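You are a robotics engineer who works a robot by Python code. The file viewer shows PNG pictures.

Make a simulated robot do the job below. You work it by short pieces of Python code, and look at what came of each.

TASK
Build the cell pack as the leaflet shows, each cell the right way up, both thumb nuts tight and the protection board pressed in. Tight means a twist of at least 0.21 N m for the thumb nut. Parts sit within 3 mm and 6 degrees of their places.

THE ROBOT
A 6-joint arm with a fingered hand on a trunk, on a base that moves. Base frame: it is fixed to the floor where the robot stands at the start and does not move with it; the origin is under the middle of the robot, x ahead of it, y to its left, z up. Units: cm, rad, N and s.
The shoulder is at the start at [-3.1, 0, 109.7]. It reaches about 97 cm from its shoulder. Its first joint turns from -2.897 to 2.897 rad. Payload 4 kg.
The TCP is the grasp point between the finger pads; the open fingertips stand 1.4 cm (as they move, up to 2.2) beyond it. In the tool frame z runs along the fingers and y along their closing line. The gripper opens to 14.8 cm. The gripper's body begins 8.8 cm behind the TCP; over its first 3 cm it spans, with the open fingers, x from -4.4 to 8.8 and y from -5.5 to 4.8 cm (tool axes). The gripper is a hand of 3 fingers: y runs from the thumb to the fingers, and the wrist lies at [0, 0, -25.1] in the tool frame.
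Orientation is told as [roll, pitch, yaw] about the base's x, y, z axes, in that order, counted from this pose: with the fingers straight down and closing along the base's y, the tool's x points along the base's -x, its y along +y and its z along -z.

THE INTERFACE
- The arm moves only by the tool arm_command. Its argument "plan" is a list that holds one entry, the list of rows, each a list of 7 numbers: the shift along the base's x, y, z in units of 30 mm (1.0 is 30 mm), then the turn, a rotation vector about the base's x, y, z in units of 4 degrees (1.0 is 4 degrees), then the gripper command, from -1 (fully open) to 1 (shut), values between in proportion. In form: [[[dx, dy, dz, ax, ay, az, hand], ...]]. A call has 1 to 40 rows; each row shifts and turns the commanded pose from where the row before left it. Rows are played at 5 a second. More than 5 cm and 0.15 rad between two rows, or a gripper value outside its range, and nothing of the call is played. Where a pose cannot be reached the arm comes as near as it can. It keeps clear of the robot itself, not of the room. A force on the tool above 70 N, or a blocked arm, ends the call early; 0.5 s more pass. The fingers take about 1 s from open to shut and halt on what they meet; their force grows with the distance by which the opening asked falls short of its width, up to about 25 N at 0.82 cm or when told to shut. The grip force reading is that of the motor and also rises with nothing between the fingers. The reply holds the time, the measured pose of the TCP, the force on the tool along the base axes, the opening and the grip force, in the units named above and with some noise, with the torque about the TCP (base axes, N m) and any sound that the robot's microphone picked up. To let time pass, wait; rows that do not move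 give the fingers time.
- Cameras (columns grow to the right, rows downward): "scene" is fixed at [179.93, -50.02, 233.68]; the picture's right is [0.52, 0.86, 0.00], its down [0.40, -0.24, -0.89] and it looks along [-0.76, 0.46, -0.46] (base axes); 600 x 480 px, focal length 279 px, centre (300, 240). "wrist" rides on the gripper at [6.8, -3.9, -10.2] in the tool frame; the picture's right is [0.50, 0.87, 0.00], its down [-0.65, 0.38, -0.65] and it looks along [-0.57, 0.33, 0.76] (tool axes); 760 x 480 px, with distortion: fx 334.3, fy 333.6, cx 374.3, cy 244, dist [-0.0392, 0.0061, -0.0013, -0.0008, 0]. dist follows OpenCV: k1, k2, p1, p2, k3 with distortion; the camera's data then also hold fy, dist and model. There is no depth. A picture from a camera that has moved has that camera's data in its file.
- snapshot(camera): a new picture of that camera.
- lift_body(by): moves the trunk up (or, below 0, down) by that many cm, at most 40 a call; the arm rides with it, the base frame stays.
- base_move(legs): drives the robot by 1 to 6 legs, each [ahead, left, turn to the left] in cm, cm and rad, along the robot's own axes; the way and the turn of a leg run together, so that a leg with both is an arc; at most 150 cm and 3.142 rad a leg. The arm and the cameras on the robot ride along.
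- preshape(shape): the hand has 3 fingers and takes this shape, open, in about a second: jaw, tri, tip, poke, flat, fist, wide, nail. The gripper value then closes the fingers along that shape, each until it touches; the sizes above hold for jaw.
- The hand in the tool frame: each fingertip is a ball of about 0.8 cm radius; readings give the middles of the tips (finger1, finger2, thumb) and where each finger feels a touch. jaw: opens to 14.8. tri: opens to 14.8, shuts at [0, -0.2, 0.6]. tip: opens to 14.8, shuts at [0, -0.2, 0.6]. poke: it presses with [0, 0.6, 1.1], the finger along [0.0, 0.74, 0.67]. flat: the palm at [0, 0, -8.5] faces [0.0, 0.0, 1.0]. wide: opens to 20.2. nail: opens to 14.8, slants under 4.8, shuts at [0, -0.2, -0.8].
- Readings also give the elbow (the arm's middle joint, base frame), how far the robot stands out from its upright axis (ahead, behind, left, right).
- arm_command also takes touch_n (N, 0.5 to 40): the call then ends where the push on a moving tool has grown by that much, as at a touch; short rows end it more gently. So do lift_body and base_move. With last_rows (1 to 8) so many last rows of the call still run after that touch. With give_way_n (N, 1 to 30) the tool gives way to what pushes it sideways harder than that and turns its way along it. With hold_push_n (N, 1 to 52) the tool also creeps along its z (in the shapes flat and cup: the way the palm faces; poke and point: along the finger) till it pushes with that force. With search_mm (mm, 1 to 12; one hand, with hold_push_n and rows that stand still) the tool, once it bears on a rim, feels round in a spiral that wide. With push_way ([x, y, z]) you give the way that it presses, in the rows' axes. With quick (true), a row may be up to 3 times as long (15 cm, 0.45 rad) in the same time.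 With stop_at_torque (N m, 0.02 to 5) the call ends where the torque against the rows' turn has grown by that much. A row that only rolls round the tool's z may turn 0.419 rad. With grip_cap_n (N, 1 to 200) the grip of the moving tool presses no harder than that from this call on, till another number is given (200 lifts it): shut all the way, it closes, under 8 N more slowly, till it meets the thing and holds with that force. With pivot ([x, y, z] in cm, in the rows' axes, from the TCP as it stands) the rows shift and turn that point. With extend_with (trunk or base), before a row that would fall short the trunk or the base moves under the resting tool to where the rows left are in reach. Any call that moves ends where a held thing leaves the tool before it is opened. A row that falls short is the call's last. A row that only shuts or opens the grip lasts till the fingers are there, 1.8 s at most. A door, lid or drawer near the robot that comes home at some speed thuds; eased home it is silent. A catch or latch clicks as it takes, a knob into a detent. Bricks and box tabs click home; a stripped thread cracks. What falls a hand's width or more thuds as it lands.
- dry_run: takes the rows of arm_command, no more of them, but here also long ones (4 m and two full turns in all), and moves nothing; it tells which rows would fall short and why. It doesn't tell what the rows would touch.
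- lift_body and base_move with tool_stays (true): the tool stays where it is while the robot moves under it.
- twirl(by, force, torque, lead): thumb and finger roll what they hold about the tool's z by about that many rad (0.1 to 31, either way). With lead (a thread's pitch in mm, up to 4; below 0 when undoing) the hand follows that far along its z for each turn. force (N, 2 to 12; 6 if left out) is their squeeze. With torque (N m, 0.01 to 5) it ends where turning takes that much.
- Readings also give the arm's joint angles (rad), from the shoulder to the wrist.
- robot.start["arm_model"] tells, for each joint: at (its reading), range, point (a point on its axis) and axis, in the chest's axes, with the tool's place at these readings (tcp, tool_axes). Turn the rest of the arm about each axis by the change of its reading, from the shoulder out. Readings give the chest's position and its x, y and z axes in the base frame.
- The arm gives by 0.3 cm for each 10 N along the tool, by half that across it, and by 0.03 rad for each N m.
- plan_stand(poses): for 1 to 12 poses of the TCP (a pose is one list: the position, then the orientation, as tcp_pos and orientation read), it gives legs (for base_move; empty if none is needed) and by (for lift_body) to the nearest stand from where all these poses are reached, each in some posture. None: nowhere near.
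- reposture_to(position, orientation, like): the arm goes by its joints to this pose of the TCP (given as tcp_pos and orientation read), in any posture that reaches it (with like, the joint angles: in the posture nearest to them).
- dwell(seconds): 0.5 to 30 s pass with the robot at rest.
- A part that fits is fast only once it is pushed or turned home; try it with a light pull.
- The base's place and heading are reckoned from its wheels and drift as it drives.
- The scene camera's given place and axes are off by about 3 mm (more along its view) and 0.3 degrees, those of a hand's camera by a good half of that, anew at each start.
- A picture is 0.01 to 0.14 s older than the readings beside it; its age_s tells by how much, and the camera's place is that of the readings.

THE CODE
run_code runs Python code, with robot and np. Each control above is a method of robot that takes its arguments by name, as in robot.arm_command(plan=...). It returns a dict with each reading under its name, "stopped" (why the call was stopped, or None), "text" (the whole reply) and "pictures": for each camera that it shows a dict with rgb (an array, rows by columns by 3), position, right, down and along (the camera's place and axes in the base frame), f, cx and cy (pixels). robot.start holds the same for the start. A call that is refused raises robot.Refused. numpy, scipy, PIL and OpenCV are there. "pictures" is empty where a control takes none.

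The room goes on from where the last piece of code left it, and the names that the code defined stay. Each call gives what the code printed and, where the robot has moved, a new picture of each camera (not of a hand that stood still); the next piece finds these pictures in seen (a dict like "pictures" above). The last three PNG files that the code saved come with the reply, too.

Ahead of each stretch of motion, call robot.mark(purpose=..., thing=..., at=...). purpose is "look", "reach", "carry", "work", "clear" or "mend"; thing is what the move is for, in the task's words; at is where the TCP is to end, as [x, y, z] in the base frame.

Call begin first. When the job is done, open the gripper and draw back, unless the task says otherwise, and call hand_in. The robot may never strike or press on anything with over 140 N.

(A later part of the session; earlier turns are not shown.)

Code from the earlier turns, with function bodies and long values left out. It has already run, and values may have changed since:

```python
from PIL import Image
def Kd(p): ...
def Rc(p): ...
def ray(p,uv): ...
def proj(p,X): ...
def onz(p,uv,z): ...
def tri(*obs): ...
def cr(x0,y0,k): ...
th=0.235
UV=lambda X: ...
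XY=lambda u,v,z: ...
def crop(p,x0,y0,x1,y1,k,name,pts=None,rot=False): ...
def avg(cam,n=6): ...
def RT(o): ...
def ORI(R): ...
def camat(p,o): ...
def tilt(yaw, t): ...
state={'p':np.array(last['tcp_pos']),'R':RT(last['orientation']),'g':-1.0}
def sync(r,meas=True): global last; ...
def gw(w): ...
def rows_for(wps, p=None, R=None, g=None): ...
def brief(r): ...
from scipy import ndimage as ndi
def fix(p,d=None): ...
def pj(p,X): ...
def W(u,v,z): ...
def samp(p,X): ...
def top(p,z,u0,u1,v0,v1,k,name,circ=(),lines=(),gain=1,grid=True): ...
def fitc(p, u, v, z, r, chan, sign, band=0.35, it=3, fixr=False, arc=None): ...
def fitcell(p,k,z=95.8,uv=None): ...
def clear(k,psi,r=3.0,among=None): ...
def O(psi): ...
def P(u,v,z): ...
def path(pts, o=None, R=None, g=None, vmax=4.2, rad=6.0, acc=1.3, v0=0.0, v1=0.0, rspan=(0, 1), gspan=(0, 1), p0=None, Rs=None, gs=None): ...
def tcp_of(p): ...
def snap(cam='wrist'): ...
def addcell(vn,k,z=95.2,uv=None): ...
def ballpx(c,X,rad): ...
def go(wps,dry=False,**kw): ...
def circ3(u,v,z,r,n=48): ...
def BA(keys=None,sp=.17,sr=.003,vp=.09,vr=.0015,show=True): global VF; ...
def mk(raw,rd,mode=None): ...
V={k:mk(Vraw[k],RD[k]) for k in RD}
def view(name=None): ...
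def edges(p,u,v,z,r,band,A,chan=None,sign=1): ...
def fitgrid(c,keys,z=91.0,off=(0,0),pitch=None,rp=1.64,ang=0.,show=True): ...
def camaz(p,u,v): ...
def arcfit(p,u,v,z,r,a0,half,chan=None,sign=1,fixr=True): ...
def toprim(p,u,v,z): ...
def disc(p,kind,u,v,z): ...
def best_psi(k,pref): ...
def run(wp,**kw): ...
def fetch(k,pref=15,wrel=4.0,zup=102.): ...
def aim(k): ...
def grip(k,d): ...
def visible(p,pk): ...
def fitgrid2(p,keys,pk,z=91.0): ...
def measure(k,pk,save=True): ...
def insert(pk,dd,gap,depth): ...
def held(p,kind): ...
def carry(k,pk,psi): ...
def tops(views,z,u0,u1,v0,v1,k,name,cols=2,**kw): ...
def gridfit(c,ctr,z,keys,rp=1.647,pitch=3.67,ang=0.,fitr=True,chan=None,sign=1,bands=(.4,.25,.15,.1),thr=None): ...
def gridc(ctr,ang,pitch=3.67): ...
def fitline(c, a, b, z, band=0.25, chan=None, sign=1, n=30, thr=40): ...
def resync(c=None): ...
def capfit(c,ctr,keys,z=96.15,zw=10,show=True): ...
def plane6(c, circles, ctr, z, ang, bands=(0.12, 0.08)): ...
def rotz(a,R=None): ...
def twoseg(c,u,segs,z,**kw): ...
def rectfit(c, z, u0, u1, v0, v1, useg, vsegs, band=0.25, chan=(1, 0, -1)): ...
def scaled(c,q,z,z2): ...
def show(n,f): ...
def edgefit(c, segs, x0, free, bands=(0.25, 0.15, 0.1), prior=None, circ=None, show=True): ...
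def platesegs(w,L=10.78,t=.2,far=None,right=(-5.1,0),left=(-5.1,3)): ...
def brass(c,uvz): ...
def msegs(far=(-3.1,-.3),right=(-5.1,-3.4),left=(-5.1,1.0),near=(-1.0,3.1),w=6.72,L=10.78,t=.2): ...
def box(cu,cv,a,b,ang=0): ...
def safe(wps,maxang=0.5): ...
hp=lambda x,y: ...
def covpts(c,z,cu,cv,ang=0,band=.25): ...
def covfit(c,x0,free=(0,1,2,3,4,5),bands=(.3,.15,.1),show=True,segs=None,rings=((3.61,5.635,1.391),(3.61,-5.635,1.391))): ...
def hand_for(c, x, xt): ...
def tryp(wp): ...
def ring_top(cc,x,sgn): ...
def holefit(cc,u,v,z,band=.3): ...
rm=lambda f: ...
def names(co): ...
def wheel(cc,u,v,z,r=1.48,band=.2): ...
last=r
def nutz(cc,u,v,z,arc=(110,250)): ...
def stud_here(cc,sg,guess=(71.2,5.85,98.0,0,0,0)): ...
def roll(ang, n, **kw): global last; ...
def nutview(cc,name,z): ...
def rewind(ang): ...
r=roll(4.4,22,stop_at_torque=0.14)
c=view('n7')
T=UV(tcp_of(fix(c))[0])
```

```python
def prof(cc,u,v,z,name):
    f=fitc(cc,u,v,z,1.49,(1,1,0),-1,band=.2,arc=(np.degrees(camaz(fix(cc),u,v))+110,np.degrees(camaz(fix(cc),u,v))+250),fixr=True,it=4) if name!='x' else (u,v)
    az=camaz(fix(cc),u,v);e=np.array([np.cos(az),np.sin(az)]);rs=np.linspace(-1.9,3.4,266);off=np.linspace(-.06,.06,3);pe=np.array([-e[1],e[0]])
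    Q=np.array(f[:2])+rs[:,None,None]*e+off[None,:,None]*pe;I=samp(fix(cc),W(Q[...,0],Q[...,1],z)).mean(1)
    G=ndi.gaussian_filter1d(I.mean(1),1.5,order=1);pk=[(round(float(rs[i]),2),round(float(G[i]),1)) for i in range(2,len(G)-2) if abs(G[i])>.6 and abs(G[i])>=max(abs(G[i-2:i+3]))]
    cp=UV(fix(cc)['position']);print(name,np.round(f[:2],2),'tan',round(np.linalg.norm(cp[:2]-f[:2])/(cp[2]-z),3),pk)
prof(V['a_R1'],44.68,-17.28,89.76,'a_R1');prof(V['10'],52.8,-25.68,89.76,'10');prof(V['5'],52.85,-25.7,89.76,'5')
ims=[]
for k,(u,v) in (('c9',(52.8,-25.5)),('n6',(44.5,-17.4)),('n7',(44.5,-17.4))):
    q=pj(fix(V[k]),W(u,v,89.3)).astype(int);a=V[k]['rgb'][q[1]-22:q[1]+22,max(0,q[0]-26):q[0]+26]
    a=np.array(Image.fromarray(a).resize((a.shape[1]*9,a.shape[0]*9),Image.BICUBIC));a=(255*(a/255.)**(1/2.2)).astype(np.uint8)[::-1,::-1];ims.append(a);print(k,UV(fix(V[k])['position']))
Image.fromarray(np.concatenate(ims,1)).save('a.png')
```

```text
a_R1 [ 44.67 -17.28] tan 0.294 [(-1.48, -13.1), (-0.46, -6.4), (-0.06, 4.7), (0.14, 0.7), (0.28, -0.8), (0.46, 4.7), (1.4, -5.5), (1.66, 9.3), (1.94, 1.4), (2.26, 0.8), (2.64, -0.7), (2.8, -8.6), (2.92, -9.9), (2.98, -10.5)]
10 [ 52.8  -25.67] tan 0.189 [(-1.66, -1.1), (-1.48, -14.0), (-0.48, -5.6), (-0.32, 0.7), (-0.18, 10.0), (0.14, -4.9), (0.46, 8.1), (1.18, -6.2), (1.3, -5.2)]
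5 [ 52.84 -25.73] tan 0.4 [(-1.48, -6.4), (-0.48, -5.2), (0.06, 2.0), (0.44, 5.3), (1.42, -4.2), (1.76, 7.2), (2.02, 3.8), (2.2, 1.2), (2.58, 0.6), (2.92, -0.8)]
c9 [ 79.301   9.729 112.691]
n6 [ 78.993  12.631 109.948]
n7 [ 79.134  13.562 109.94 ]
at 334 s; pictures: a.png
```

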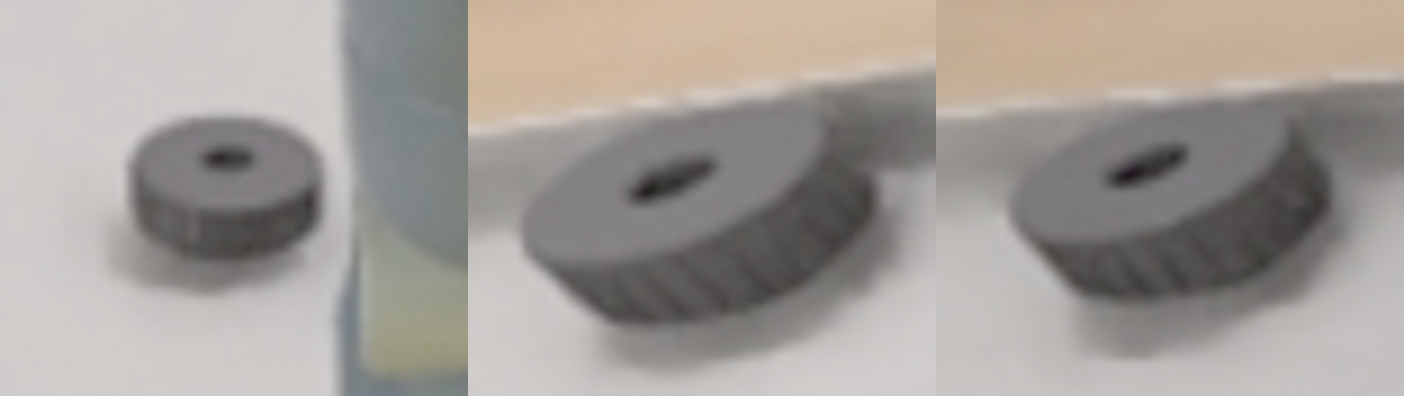

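```python
def stroke(ang=4.6,dz=-.07,cap=11,tq=.14):
    go([dict(g=gw(3.8),p=state['p']+[0,0,dz])])
    j7=last['joint angles'][-1];back=j7-(2.6-ang)
    roll(-back,int(np.ceil(back/.41)))
    go([dict(g=1),dict(n=3)],grip_cap_n=cap)
    return roll(ang,int(np.ceil(ang/.2)),stop_at_torque=tq)
r=stroke()
c=view('n8');nutview(c,'n8',99.4)
if not r['stopped'] and abs(r['ft_torque'][2])<.07:
    r=stroke()
    c=view('n9');nutview(c,'n9',99.35)
print(r['text'])
```

```text
t 335.9 tcp [65.96, 30.78, 99.73] uv [71.314 14.576 99.73 ] o [0.001, -0.003, 2.727] F [-0.4, -0.5, -0.7] T [-0.04, 0.0, -0.01] w 3.89 gf 0.1 stop None
  tips [[2.31, 1.31, 0.58], [-2.31, 1.34, 0.6], [0.09, -2.68, 0.63]] q [-0.389, 1.009, 0.0, 0.799, -0.024, 1.272, 2.499] {}
  err [-0.009  0.177  0.04 ]
t 338.6 uv [71.18 14.6  99.51] o [0.005, 0.001, 0.94] F [-0.2, 0.0, 0.1] T [-0.01, -0.02, -0.01] w 3.89 gf 0.0 J7 -1.997 stop None []
t 340.1 tcp [66.06, 30.62, 99.74] uv [71.374 14.397 99.74 ] o [0.003, 0.002, 0.934] F [-0.4, -1.2, -0.7] T [-0.02, -0.05, 0.01] w 2.59 gf 8.3 stop None
  tips [[1.69, 1.02, 0.59], [-1.88, 1.08, 0.47], [-0.05, -2.04, 0.63]] q [-0.387, 1.009, 0.0, 0.799, -0.026, 1.271, -1.993] {'touch': [[1.21, 0.71, 0.61], [-1.44, 0.64, 0.53], [-0.13, -1.42, 0.58]]}
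  err [ 0.051 -0.002  0.05 ]
t 345.8 uv [71.38 14.43 99.53] o [0.003, 0.001, 2.621] F [3.2, 1.1, -2.7] T [0.04, -0.01, 0.01] w 2.65 gf 10.9 J7 2.606 stop None ['touch: [[1.15, 0.68, 0.6], [-1.4, 0.54, 0.5], [-0.12, -1.51, 0.57]]']
n8 [71.54 14.58] tan 0.75 [(-1.84, -1.0), (-1.44, -4.5), (-0.42, -6.1), (-0.16, 23.3), (-0.02, -1.1), (0.42, -19.7), (1.28, 0.5), (1.48, -3.5), (1.7, -0.8), (1.96, 5.6), (2.16, 1.1), (2.34, 1.4)]
t 347.4 tcp [65.97, 30.75, 99.54] uv [71.317 14.544 99.54 ] o [0.003, 0.0, 2.621] F [-0.9, 0.6, 0.3] T [0.04, 0.01, 0.05] w 3.64 gf 0.0 stop None
  tips [[2.3, 1.38, 0.61], [-2.25, 1.28, 0.6], [0.04, -2.71, 0.59]] q [-0.389, 1.005, 0.0, 0.806, -0.03, 1.267, 2.608] {}
  err [-0.006  0.145 -0.08 ]
t 350.3 uv [71.42 14.6  99.53] o [0.007, 0.006, 0.946] F [-0.5, -0.3, -0.2] T [-0.01, -0.03, -0.02] w 3.65 gf 0.1 J7 -2.005 stop None []
t 352.2 tcp [66.1, 30.78, 99.51] uv [71.45  14.543 99.51 ] o [0.007, 0.003, 0.942] F [-0.4, -1.7, -0.1] T [-0.02, -0.02, 0.0] w 2.71 gf 11.3 stop None
  tips [[1.67, 0.96, 0.6], [-1.87, 1.02, 0.48], [-0.03, -1.93, 0.56]] q [-0.387, 1.018, 0.0, 0.785, -0.024, 1.285, -2.002] {'touch': [[1.25, 0.87, 0.64], [-1.28, 0.77, 0.53], [-0.01, -1.46, 0.47]]}
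  err [ 0.127  0.144 -0.11 ]
t 357.5 uv [71.45 14.56 99.5 ] o [0.002, -0.004, 2.628] F [0.2, 0.5, 0.0] T [0.04, -0.02, 0.0] w 2.51 gf 7.4 J7 2.597 stop None ['touch: [[1.36, 0.79, 0.64], [-1.37, 0.75, 0.54], [0.07, -1.47, 0.64]]']
n9 [71.59 14.59] tan 0.741 [(-1.68, -1.4), (-1.4, -5.5), (-1.26, 0.7), (-0.72, 0.6), (-0.56, -4.2), (-0.46, -5.1), (-0.24, 22.2), (-0.1, -2.3), (0.0, -0.6), (0.14, -0.8), (0.24, 3.6), (0.34, -21.8), (0.46, 2.8), (1.46, -3.4), (1.94, 4.9), (2.1, 1.1), (2.22, 1.4), (2.36, 2.4)]
clock: 357.5
tcp_pos: [66.1, 30.8, 99.5]
orientation: [0.002, -0.004, 2.628]
ft_force: [0.2, 0.5, 0.0]
ft_torque: [0.04, -0.02, 0.0]
width: 2.51
grip_force: 7.4
shape: tip
fingertips: [[1.82, 0.95, 0.64], [-1.75, 0.97, 0.53], [0.02, -2.04, 0.59]]
touch: [[1.36, 0.79, 0.64], [-1.37, 0.75, 0.54], [0.07, -1.47, 0.64]]
joint angles: [-0.389, 1.011, 0.0, 0.798, -0.026, 1.272, 2.597]
elbow: [36.19, 13.89, 131.07]
joints allow a turn about the tool's z of: [0.349, -5.585]
trunk travel left (down, up): [-31.6, 0.1]
robot x, y, heading: [6.4, -2.03, 0.113]
stands out: [74.0, 26.0, 34.9, 26.0]
chest position: [2.85, -2.76, 117.0]
chest axes: [[0.9907, 0.1168, -0.0693], [-0.1171, 0.9931, -0.0001], [0.0688, 0.0082, 0.9976]]
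stops so far: 1
at 357 s; pictures: scene, wrist
```

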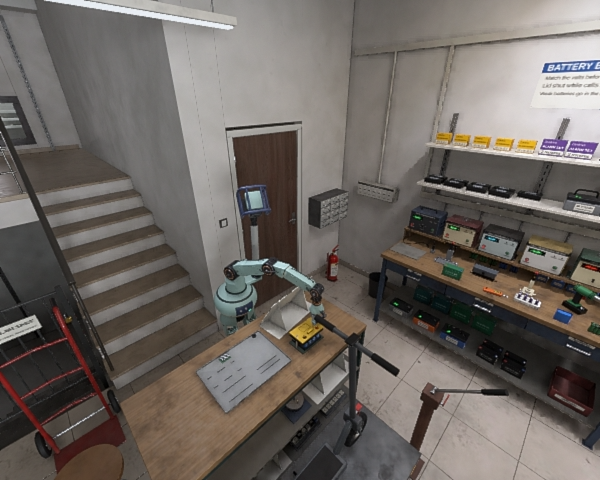

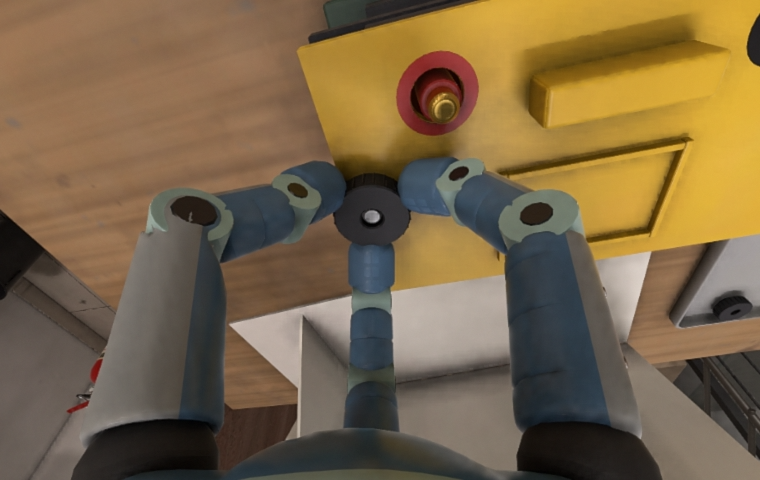

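```python
r=stroke(dz=0.0)
c=view('n10');nutview(c,'n10',99.3)
print(r['text'])
```

```text
t 359.0 tcp [66.07, 30.79, 99.49] uv [71.423 14.56  99.49 ] o [0.002, -0.004, 2.63] F [-0.5, 0.3, 0.7] T [0.03, -0.01, -0.01] w 3.77 gf 0.1 stop None
  tips [[2.35, 1.34, 0.6], [-2.49, 1.37, 0.63], [0.01, -2.7, 0.58]] q [-0.389, 1.011, 0.0, 0.799, -0.026, 1.271, 2.595] {}
  err [ 0.1    0.161 -0.13 ]
t 361.9 uv [71.32 14.46 99.65] o [0.005, 0.003, 0.946] F [-0.3, -0.8, 0.1] T [-0.01, 0.02, 0.01] w 3.77 gf 0.0 J7 -2.005 stop None []
t 363.4 tcp [66.01, 30.77, 99.48] uv [71.36  14.554 99.48 ] o [0.002, 0.005, 0.945] F [-0.3, 0.7, 0.1] T [-0.01, 0.02, 0.04] w 2.61 gf 10.9 stop None
  tips [[1.73, 1.0, 0.59], [-1.82, 0.99, 0.5], [0.0, -2.01, 0.5]] q [-0.389, 1.016, 0.0, 0.791, -0.026, 1.278, -2.002] {'touch': [[1.38, 0.7, 0.6], [-1.28, 0.67, 0.51], [0.16, -1.5, 0.48]]}
  err [ 0.037  0.156 -0.14 ]
t 368.1 uv [71.43 14.61 99.48] o [0.001, 0.0, -2.183] F [2.2, 1.3, -0.2] T [-0.03, 0.01, 0.13] w 2.6 gf 10.5 J7 1.127 stop stopped in row 18: the torque grew by the amount asked; the commanded pose is now the measured one ['touch: [[1.2, 0.72, 0.56], [-1.42, 0.8, 0.81], [-0.03, -1.6, 0.48]]']
n10 [71.33 14.81] tan 0.742 [(-1.7, -1.5), (-1.56, -1.8), (-1.4, -4.2), (-0.46, -5.0), (-0.3, 22.1), (0.28, -10.7), (0.4, -3.6), (1.46, -3.8), (1.92, 11.0), (2.06, -12.0), (2.28, 0.7)]
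clock: 368.1
tcp_pos: [66.06, 30.84, 99.48]
orientation: [0.001, 0.0, -2.183]
ft_force: [2.2, 1.3, -0.2]
ft_torque: [-0.03, 0.01, 0.13]
width: 2.6
grip_force: 10.5
shape: tip
fingertips: [[1.63, 1.14, 0.58], [-1.84, 0.91, 0.63], [0.0, -2.01, 0.5]]
touch: [[1.2, 0.72, 0.56], [-1.42, 0.8, 0.81], [-0.03, -1.6, 0.48]]
joint angles: [-0.389, 1.011, 0.0, 0.801, -0.03, 1.267, 1.127]
elbow: [36.29, 14.18, 131.13]
joints allow a turn about the tool's z of: [1.745, -4.014]
trunk travel left (down, up): [-31.6, 0.1]
robot x, y, heading: [6.4, -2.03, 0.113]
stands out: [69.3, 26.0, 36.6, 26.0]
chest position: [2.85, -2.74, 117.0]
chest axes: [[0.9907, 0.1168, -0.0692], [-0.1171, 0.9931, -0.0002], [0.0687, 0.0083, 0.9976]]
stops so far: 1
stopped in row 18: the torque grew by the amount asked; the commanded pose is now the measured one
at 368 s; pictures: scene, wrist
```

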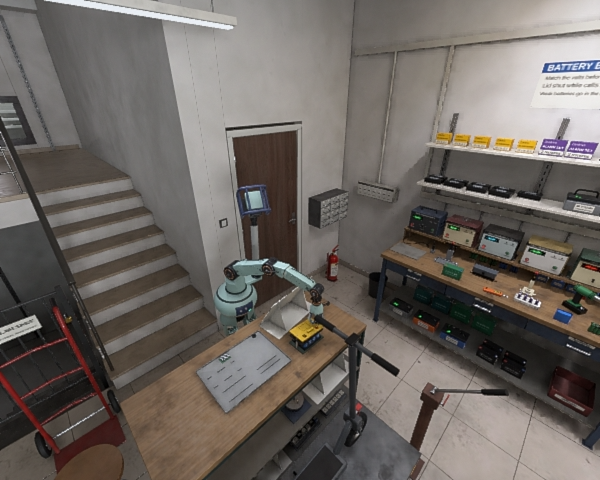

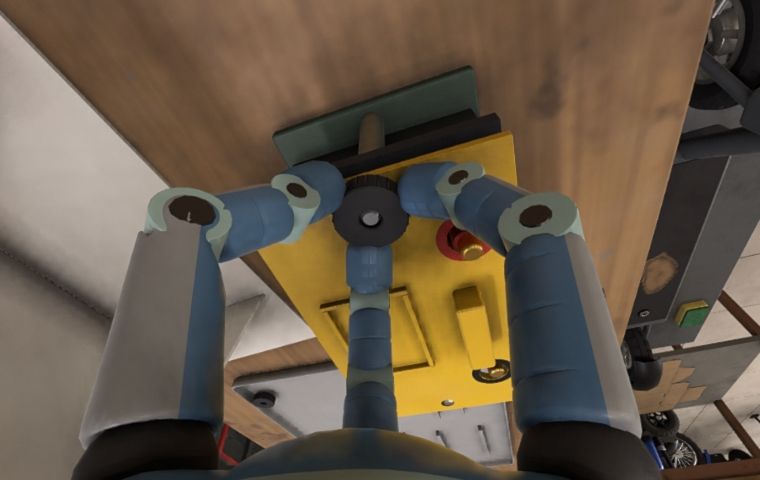

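```python
def cov6(cc,x0,**kw):
    return covfit(cc,x0,bands=(.8,.5,.3,.15,.1),**kw)
allsegs=[((5.98,9.5),(5.98,-9.5)),((-5.98,9.5),(-5.98,-9.5)),((-5.7,-9.795),(5.7,-9.795)),((-5.7,9.795),(5.7,9.795))]
for k,g in (('n4',0),('n6',0),('n7',0),('n8',-.005),('n9',-.02),('n10',-.06)):
    print(k,end=' ');x=cov6(V[k],[71.3,5.85,98.0-g*7.6,g,0,0],segs=allsegs)
crop(c,330,270,540,430,5,'a.png');crop(V['n4'],230,250,440,410,5,'b.png')
sc=snap('scene');crop(sc,280,305,335,360,14,'c.png')
```

```text
n4 cover [71.195  5.945 97.91 ] [-0.704 -2.527 -2.1  ] [(72, 0.0), (65, -0.01), (32, 0.02), (11, 0.08), (36, -0.03), (14, 0.09)]
n6 cover [71.46   5.877 97.881] [ 8.293 -1.911 -7.993] [(20, 0.17), (58, 0.01), 0, (32, -0.01), (36, -0.02), (10, 0.03)]
n7 cover [71.493  5.963 97.976] [ 3.406  2.92  -2.881] [(30, 0.08), (57, -0.0), (3, -0.07), (27, -0.05), (36, 0.01), (11, -1.06)]
n8 cover [71.499  5.872 97.909] [ 6.556 -0.974 -7.628] [(21, 0.23), (57, -0.02), 0, (26, -0.04), (36, 0.05), (8, -0.05)]
n9 cover [71.495  5.897 97.891] [ 8.96  -1.468 -8.955] [(20, 0.12), (57, 0.01), 0, (27, -0.08), (36, 0.01), (8, -0.05)]
n10 cover [71.185  5.987 98.452] [-76.56   -2.277  -2.88 ] [(21, 0.02), (50, -0.02), (35, 0.01), (24, 1.48), (25, -0.39), (24, 0.03)]
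at 368 s; pictures: a.png, b.png, c.png
```

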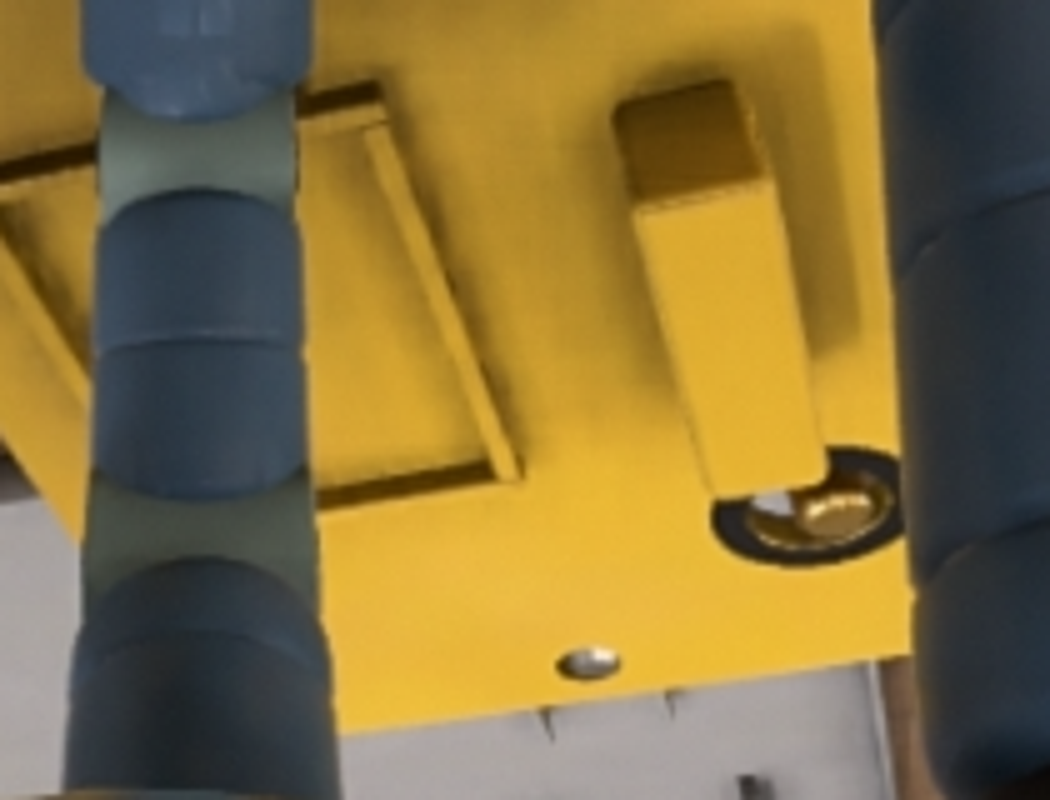

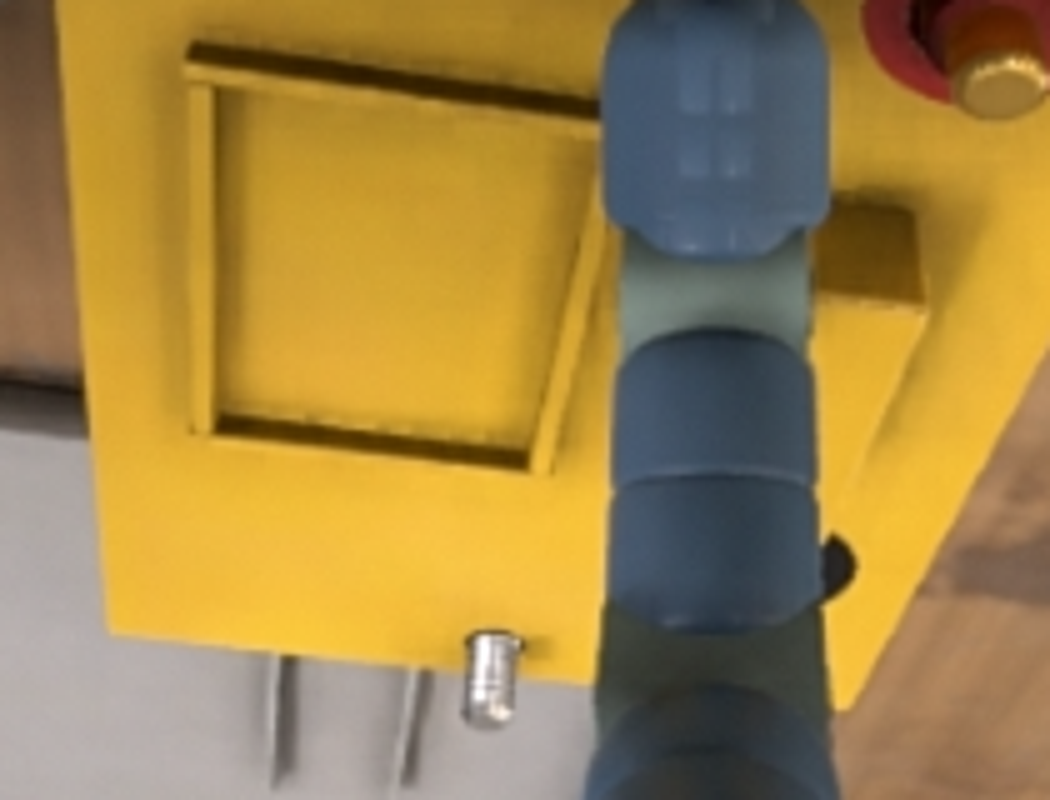

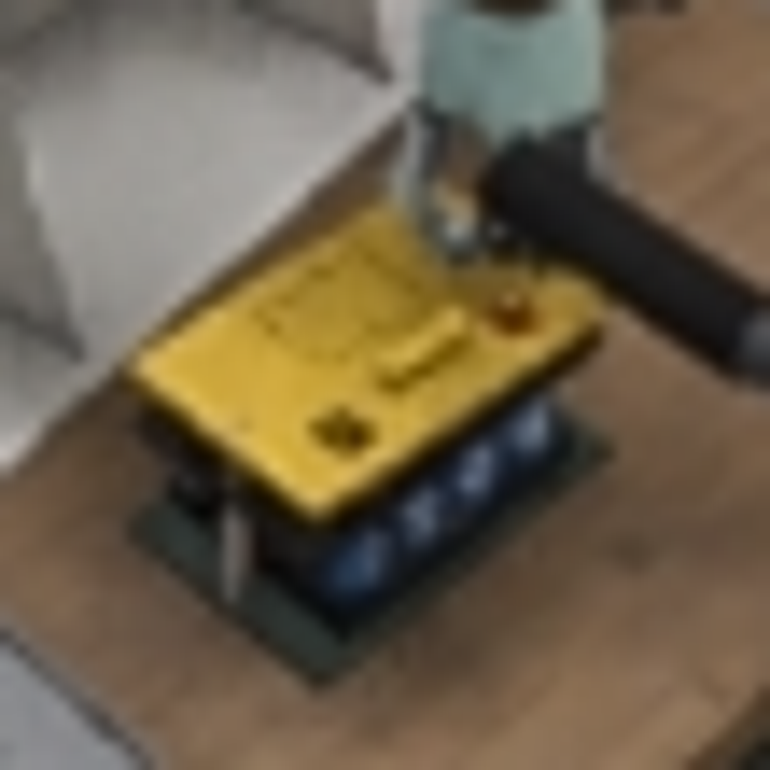

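```python
robot.mark(purpose='mend',thing='thumb nut',at=[float(a) for a in last['tcp_pos']])
r=roll(-1.6,8)
c=view('n11');x=cov6(c,[71.15,5.8,98.15,-.03,0,0],segs=allsegs)
crop(c,0,0,760,480,2,'a.png')
```

```text
t 370.2 uv [71.53 14.4  99.51] o [0.004, 0.002, -0.589] F [4.6, -1.4, 0.0] T [0.03, 0.0, -0.08] w 2.56 gf 11.2 J7 -0.473 stop None ['touch: [[1.54, 0.92, 0.61], [-1.09, 0.69, 0.53], [-0.02, -1.46, 0.53]]']
cover [71.149  5.741 98.362] [-43.991  -0.719  -7.719] [(43, -0.02), (56, 0.0), (24, -0.02), (41, 0.01), (29, 0.03), (9, -1.44)]
at 370 s; pictures: scene, wrist, a.png
```

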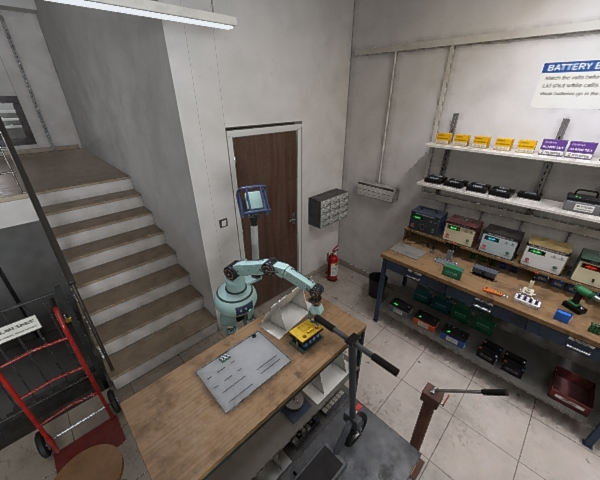

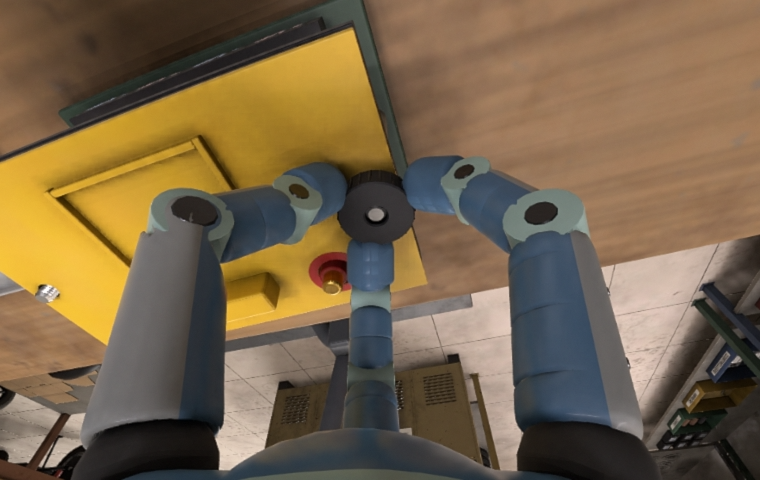

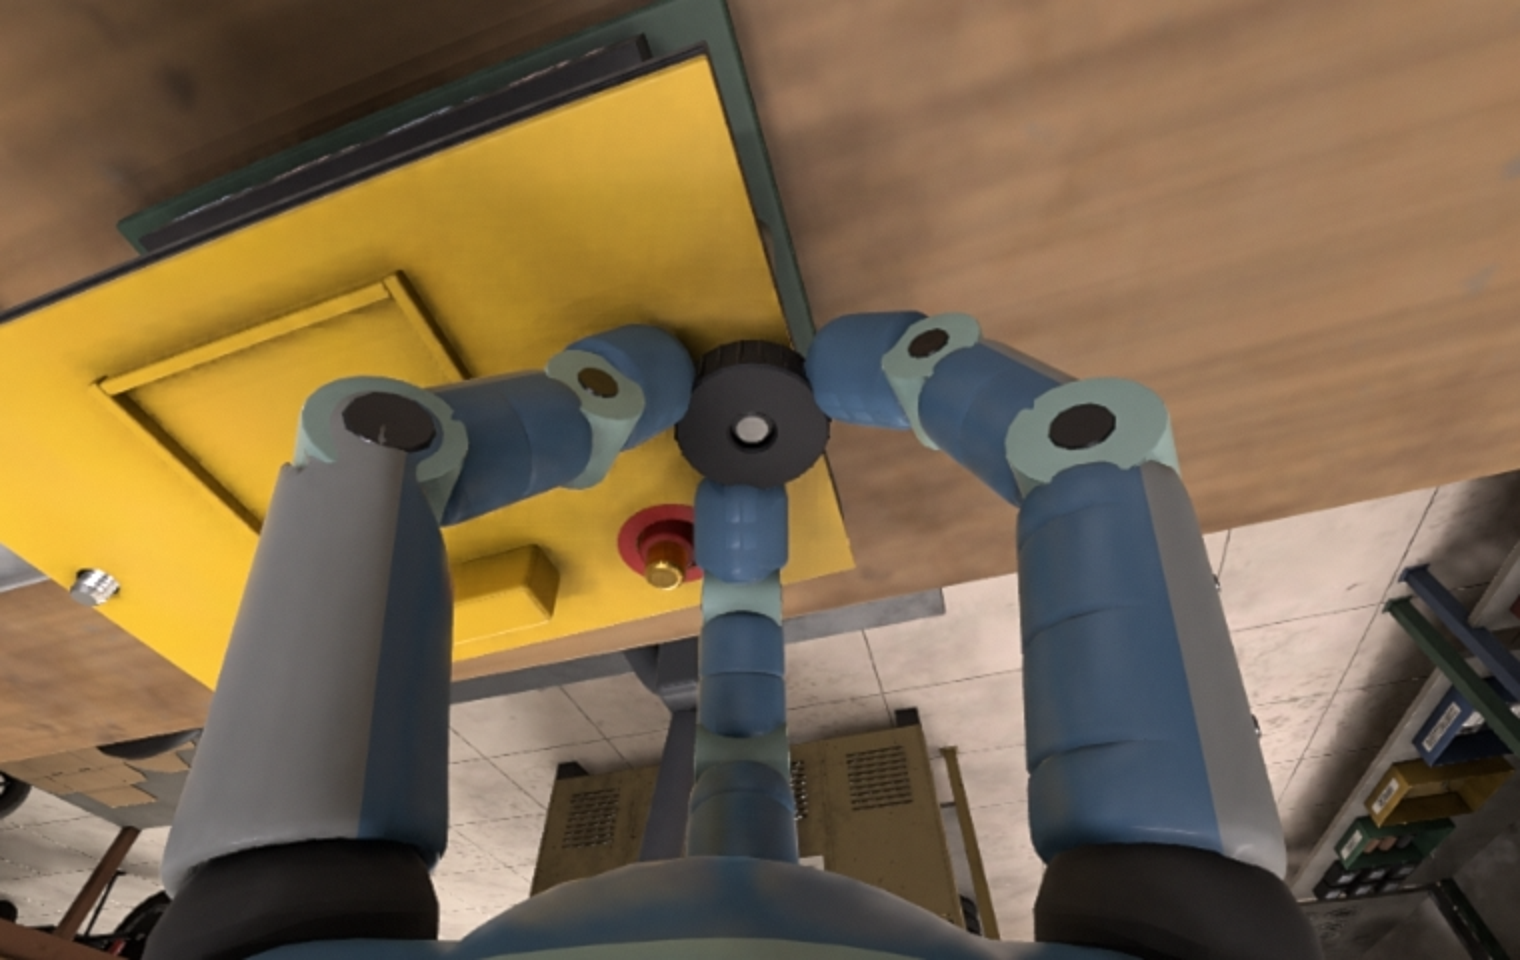

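```python
r=roll(-1.8,9)
c=view('n12');x=cov6(c,[71.25,5.65,98.05,-.01,0,0],segs=allsegs)
print('n5 ref',end=' ');x=cov6(V['n5'],[71.25,5.6,98.05,0,0,0],segs=allsegs)
sc=snap('scene');crop(sc,280,305,335,360,14,'c.png')
```

```text
t 372.5 uv [71.55 14.75 99.67] o [-0.001, 0.0, 1.219] F [3.7, 6.4, 0.0] T [0.02, -0.03, 0.0] w 2.59 gf 11.0 J7 -2.272 stop None ['touch: [[1.49, 0.72, 0.6], [-1.06, 0.81, 0.46], [0.03, -1.39, 0.51]]']
cover [71.434  5.704 97.98 ] [ 3.58  -5.05  -6.988] [(26, -0.03), (24, -0.03), 0, (15, 0.2), (36, -0.1), 0]
n5 ref cover [71.384  5.727 97.862] [ 0.443 -1.398 -1.619] [(38, -0.02), (21, -0.0), 0, (24, 0.11), (19, -0.09), 0]
at 372 s; pictures: scene, wrist, c.png
```

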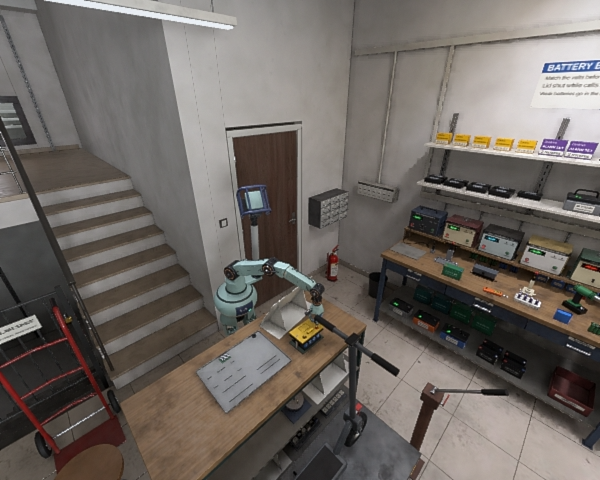

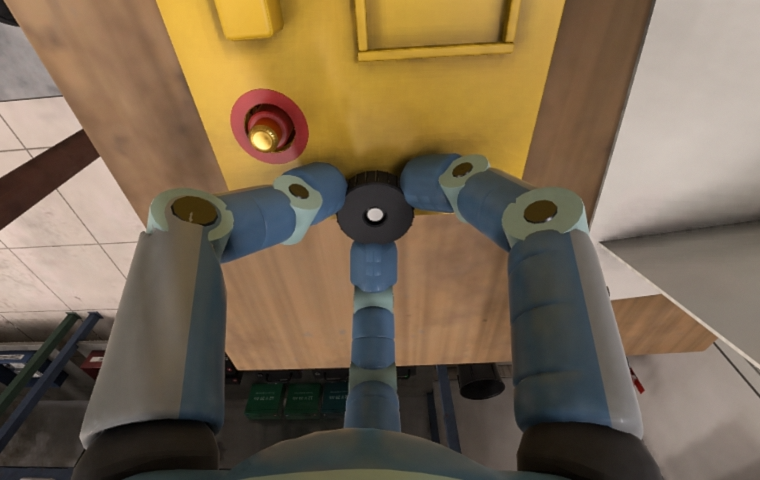

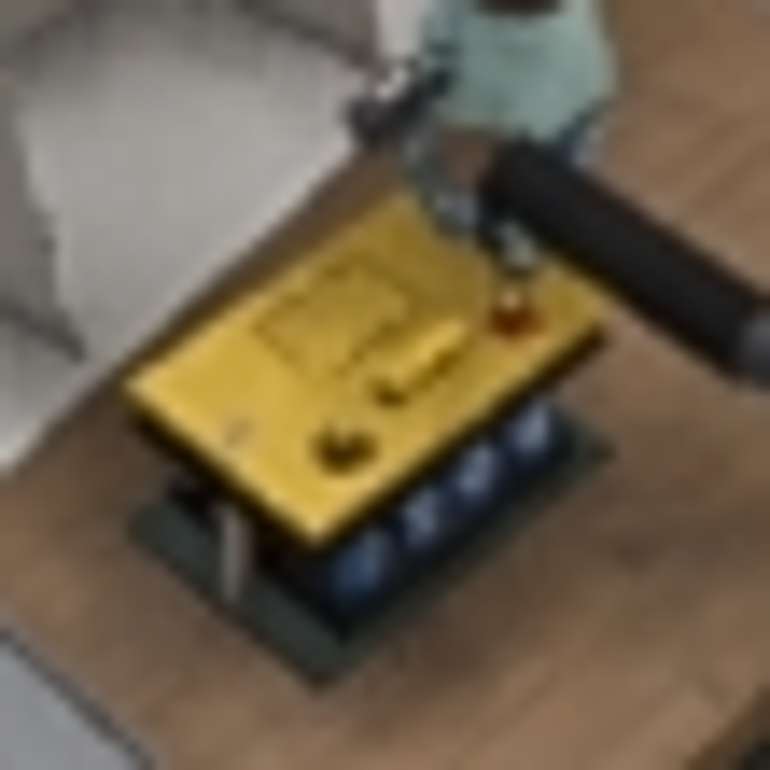

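```python
robot.mark(purpose='clear',thing='thumb nut',at=list(P(71.3,13.5,102.5)))
s=UV(state['p']);print(s)
r=go(safe([dict(g=gw(4.0)),dict(p=P(s[0],s[1],s[2]+.9)),dict(p=P(s[0],s[1]-.2,s[2]+2.2))]))
robot.mark(purpose='reach',thing='second thumb nut',at=list(P(44.9,-17.3,90.1)))
wp=path([P(70.5,10,103.3),P(67,-14,102.5),P(55,-20,99),P(45.05,-17.3,96),P(45.05,-17.3,92.4)],o=O(-30),vmax=4.2,rad=5.0,acc=1.2,rspan=(0.02,.6))
for w in wp: print(np.round(UV(w['p']),1),round(np.degrees(ORI(w['R'])[2]-th)),end=' ')
r=run(safe(wp))
c=view('q0');T=UV(tcp_of(fix(c))[0]);print(T,c['tips'])
f=holefit(c,44.5,-17.3,89.76);print(np.round(f[:4],3),np.round(wheel(c,f[0],f[1],89.76)[:4],3))
top(c,89.5,40.5,48,-21,-13.5,100,'a.png',gain=1.5)
```

```text
[71.425 14.611 99.48 ]
t 375.0 tcp [65.96, 30.53, 101.65] uv [ 71.256  14.333 101.65 ] o [-0.001, 0.001, 1.217] F [-0.5, 0.3, -0.8] T [-0.02, 0.02, -0.01] w 4.08 gf 0.1 stop None
  tips [[2.4, 1.4, 0.63], [-2.45, 1.47, 0.46], [0.02, -2.83, 0.69]] q [-0.387, 0.984, 0.0, 0.789, -0.03, 1.304, -2.272] {}
  err [-0.169 -0.078 -0.03 ]
[ 71.3  13.9 101.9] 56 [ 71.   12.5 102.3] 54 [ 70.6  10.4 102.8] 48 [ 70.2   7.5 103.1] 40 [ 69.7   4.7 103.1] 32 [ 69.3   1.8 103. ] 24 [ 68.9  -1.1 102.9] 16 [ 68.5  -4.  102.8] 8 [ 68.   -6.9 102.7] 0 [ 67.6  -9.8 102.6] -8 [ 66.6 -12.5 102.4] -15 [ 64.8 -14.7 101.9] -23 [ 62.5 -16.3 101.2] -30 [ 60.  -17.5 100.4] -30 [ 57.4 -18.6  99.7] -30 [ 54.6 -19.2  98.9] -30 [ 51.9 -19.1  98.1] -30 [ 49.1 -18.4  97.2] -30 [ 46.7 -17.7  95.9] -30 [ 45.4 -17.4  94.2] -30 [ 45.1 -17.3  92.9] -30 [ 45.  -17.3  92.4] -30 t 379.9 tcp [47.87, -6.4, 92.51] uv [ 45.064 -17.37   92.51 ] o [0.0, 0.0, -0.292] F [-0.7, -0.8, -0.2] T [0.01, 0.01, 0.01] w 4.08 gf 0.2 stop None
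  tips [[2.4, 1.4, 0.63], [-2.45, 1.47, 0.46], [0.02, -2.83, 0.69]] q [0.213, 0.494, 0.0, 2.105, 0.026, 0.475, -1.396] {}
  err [ 0.014 -0.07   0.11 ]
[ 45.034 -17.401  92.514] [[ 2.4   1.4   0.63]
 [-2.45  1.47  0.46]
 [ 0.02 -2.83  0.69]]
[ 44.47  -17.386   0.442   0.01 ] [ 44.447 -17.385   1.501   0.006]
at 380 s; pictures: scene, wrist, a.png
```

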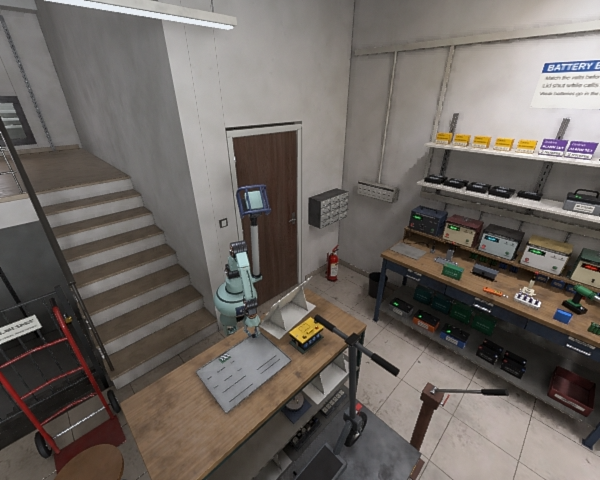

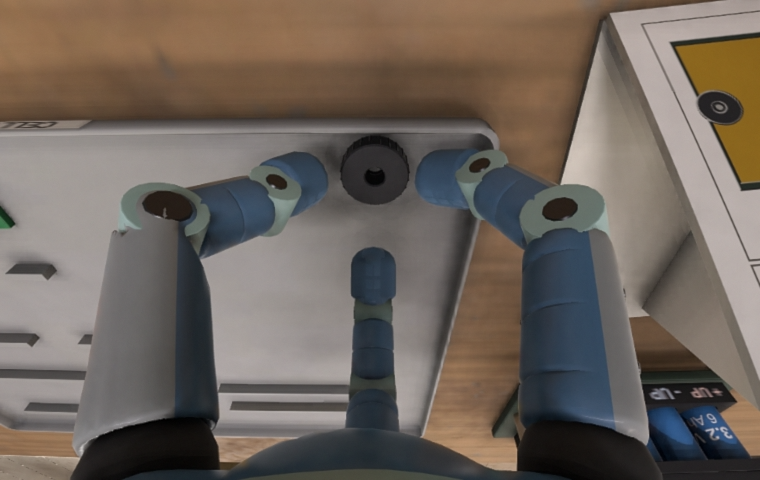

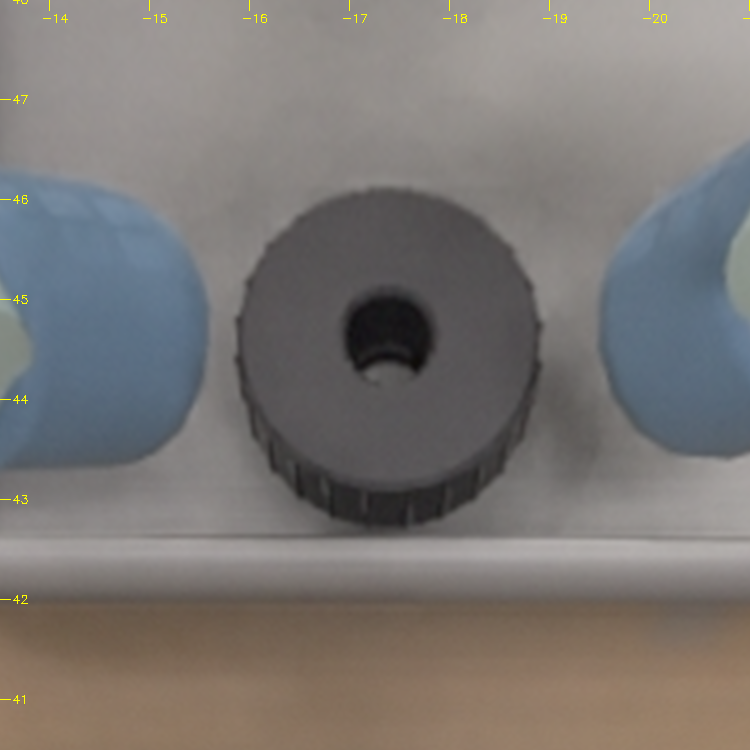

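```python
p0=state['p'].copy();d=W(45.15-T[0],-17.31-T[1],90.1-T[2])
r=run(safe([dict(p=p0+d*np.array([.9,.9,.3])),dict(p=p0+d*np.array([1,1,.6])),dict(p=p0+d*np.array([1,1,.82])),dict(p=p0+d)]),touch_n=2)
if r['stopped']: sync(r)
else:
    p1=state['p'].copy()
    r=go([dict(p=p1+W(-.15,0,0),g=gw(3.55)),dict(p=p1+W(-.32,0,0),g=gw(3.1)),dict(p=p1+W(-.4,0,0),g=1),dict(n=4)],grip_cap_n=9)
c=view('q1');T=UV(tcp_of(fix(c))[0]);print(T,c['tips'])
f=holefit(c,44.5,-17.39,89.76);print(np.round(f[:4],3))
Tp,Tr=tcp_of(fix(c));NOFF2=(W(f[0],f[1],89.76)-Tp)@Tr;print(NOFF2)
top(c,89.76,40.5,48,-21,-13.5,100,'a.png',gain=1.5)
```

```text
t 381.4 tcp [47.93, -6.1, 90.02] uv [ 45.192 -17.093  90.02 ] o [0.0, 0.0, -0.292] F [0.2, 0.1, 0.1] T [0.0, 0.01, 0.04] w 4.06 gf 0.1 stop None
  tips [[2.4, 1.4, 0.63], [-2.45, 1.47, 0.46], [0.02, -2.83, 0.69]] q [0.206, 0.553, 0.0, 2.103, 0.028, 0.419, -1.393] {}
  err [0.027 0.116 0.034]
t 383.2 tcp [47.54, -6.39, 90.04] uv [ 44.745 -17.284  90.04 ] o [0.0, 0.0, -0.292] F [0.0, 0.4, -0.1] T [0.0, 0.0, -0.02] w 3.18 gf 6.4 stop None
  tips [[1.76, 1.04, 0.49], [-1.68, 0.93, 0.42], [0.0, -2.25, 0.5]] q [0.211, 0.546, 0.0, 2.115, 0.03, 0.412, -1.4] {'touch': [[1.16, 0.7, 0.49], [-1.15, 0.72, 0.38], [0.11, -1.75, 0.5]]}
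  err [-0.02  -0.075  0.054]
[ 44.739 -17.283  90.054] [[ 1.76  1.04  0.49]
 [-1.68  0.93  0.42]
 [ 0.   -2.25  0.5 ]]
[ 44.587 -17.497   0.476   0.013]
[ 0.024 -0.261  0.295]
at 383 s; pictures: scene, wrist, a.png
```

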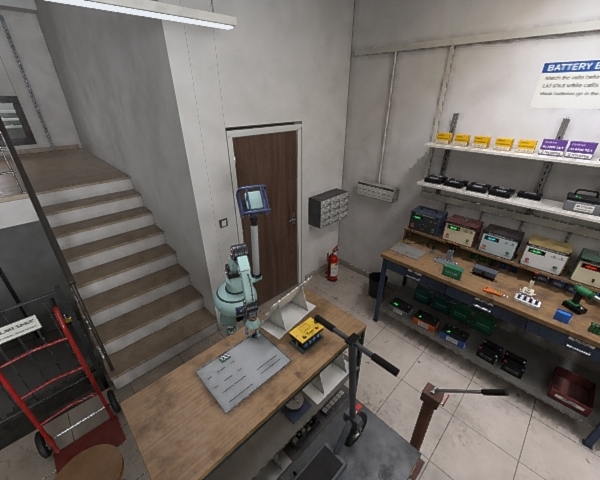

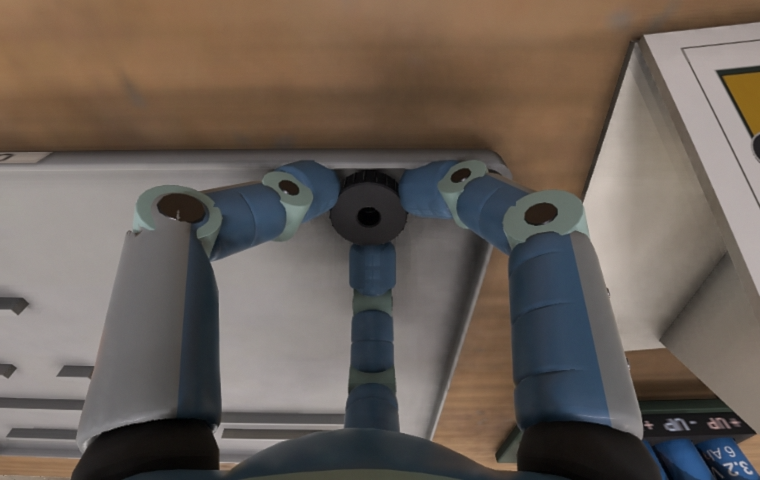

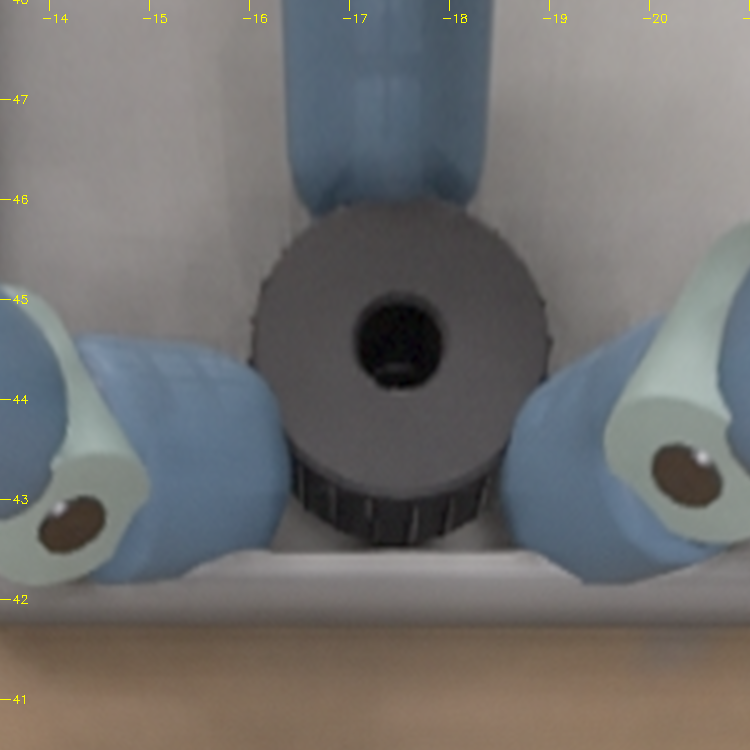

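```python
robot.mark(purpose='carry',thing='second thumb nut',at=list(P(71.3,-3.1,100.6)))
s=UV(state['p']);Rn=RT(O(32));e=UV(P(71.33,-3.1,104)-Rn@np.array([NOFF2[0],NOFF2[1],0]))
wp=path([P(s[0]+.1,s[1],94.5),P(55,-19.5,99.5),P(66,-14,103.3),P(e[0],e[1],104.2)],R=Rn,vmax=4.2,rad=5.0,acc=1.2,rspan=(.25,.95))
for w in wp: print(np.round(UV(w['p']),1),end=' ')
r=run(safe(wp))
c=view('q2');T=UV(tcp_of(fix(c))[0]);print(T,c['tips'])
g=UV(tcp_of(fix(c))[0]+tcp_of(fix(c))[1]@NOFF2)
f=holefit(c,*g);print(np.round(f[:4],3))
top(c,99.2,69,73.5,-5.2,-.7,150,'a.png',gain=1.2,circ=[(f[0],f[1],.3)])
x=cov6(c,[71.3,5.65,98.0,0,0,0],segs=allsegs)
```

```text
[ 44.8 -17.2  90.7] [ 45.2 -17.3  92.4] [ 46.7 -17.6  94.8] [ 49.6 -18.3  96.8] [ 52.9 -18.8  98.4] [ 56.2 -18.5  99.8] [ 59.4 -17.3 101. ] [ 62.5 -15.7 102.1] [ 65.3 -13.5 103. ] [ 67.5 -10.7 103.5] [ 69.1  -7.4 103.8] [ 70.2  -4.9 104. ] [ 70.9  -3.4 104.2] [ 71.2  -2.9 104.2] t 386.5 tcp [69.75, 13.79, 104.21] uv [ 71.044  -2.83  104.21 ] o [-0.001, 0.004, 0.792] F [0.5, -0.2, -0.4] T [-0.01, -0.01, 0.0] w 3.13 gf 6.3 stop None
  tips [[1.72, 1.03, 0.48], [-1.72, 1.0, 0.44], [0.0, -2.19, 0.46]] q [-0.133, 0.853, 0.0, 0.965, -0.01, 1.257, -2.108] {'touch': [[1.22, 0.61, 0.42], [-1.16, 0.7, 0.45], [0.13, -1.59, 0.53]]}
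  err [-0.168  0.036  0.01 ]
[ 71.011  -2.879 104.265] [[ 1.72  1.03  0.48]
 [-1.72  1.    0.44]
 [ 0.   -2.19  0.46]]
[71.122 -3.148  0.433  0.008]
cover [71.276  5.619 97.92 ] [-3.18  -3.036 -7.095] [(47, 0.01), (27, 0.01), (37, -0.01), (27, -0.01), (35, 0.1), (14, -0.02)]
at 386 s; pictures: scene, wrist, a.png
```

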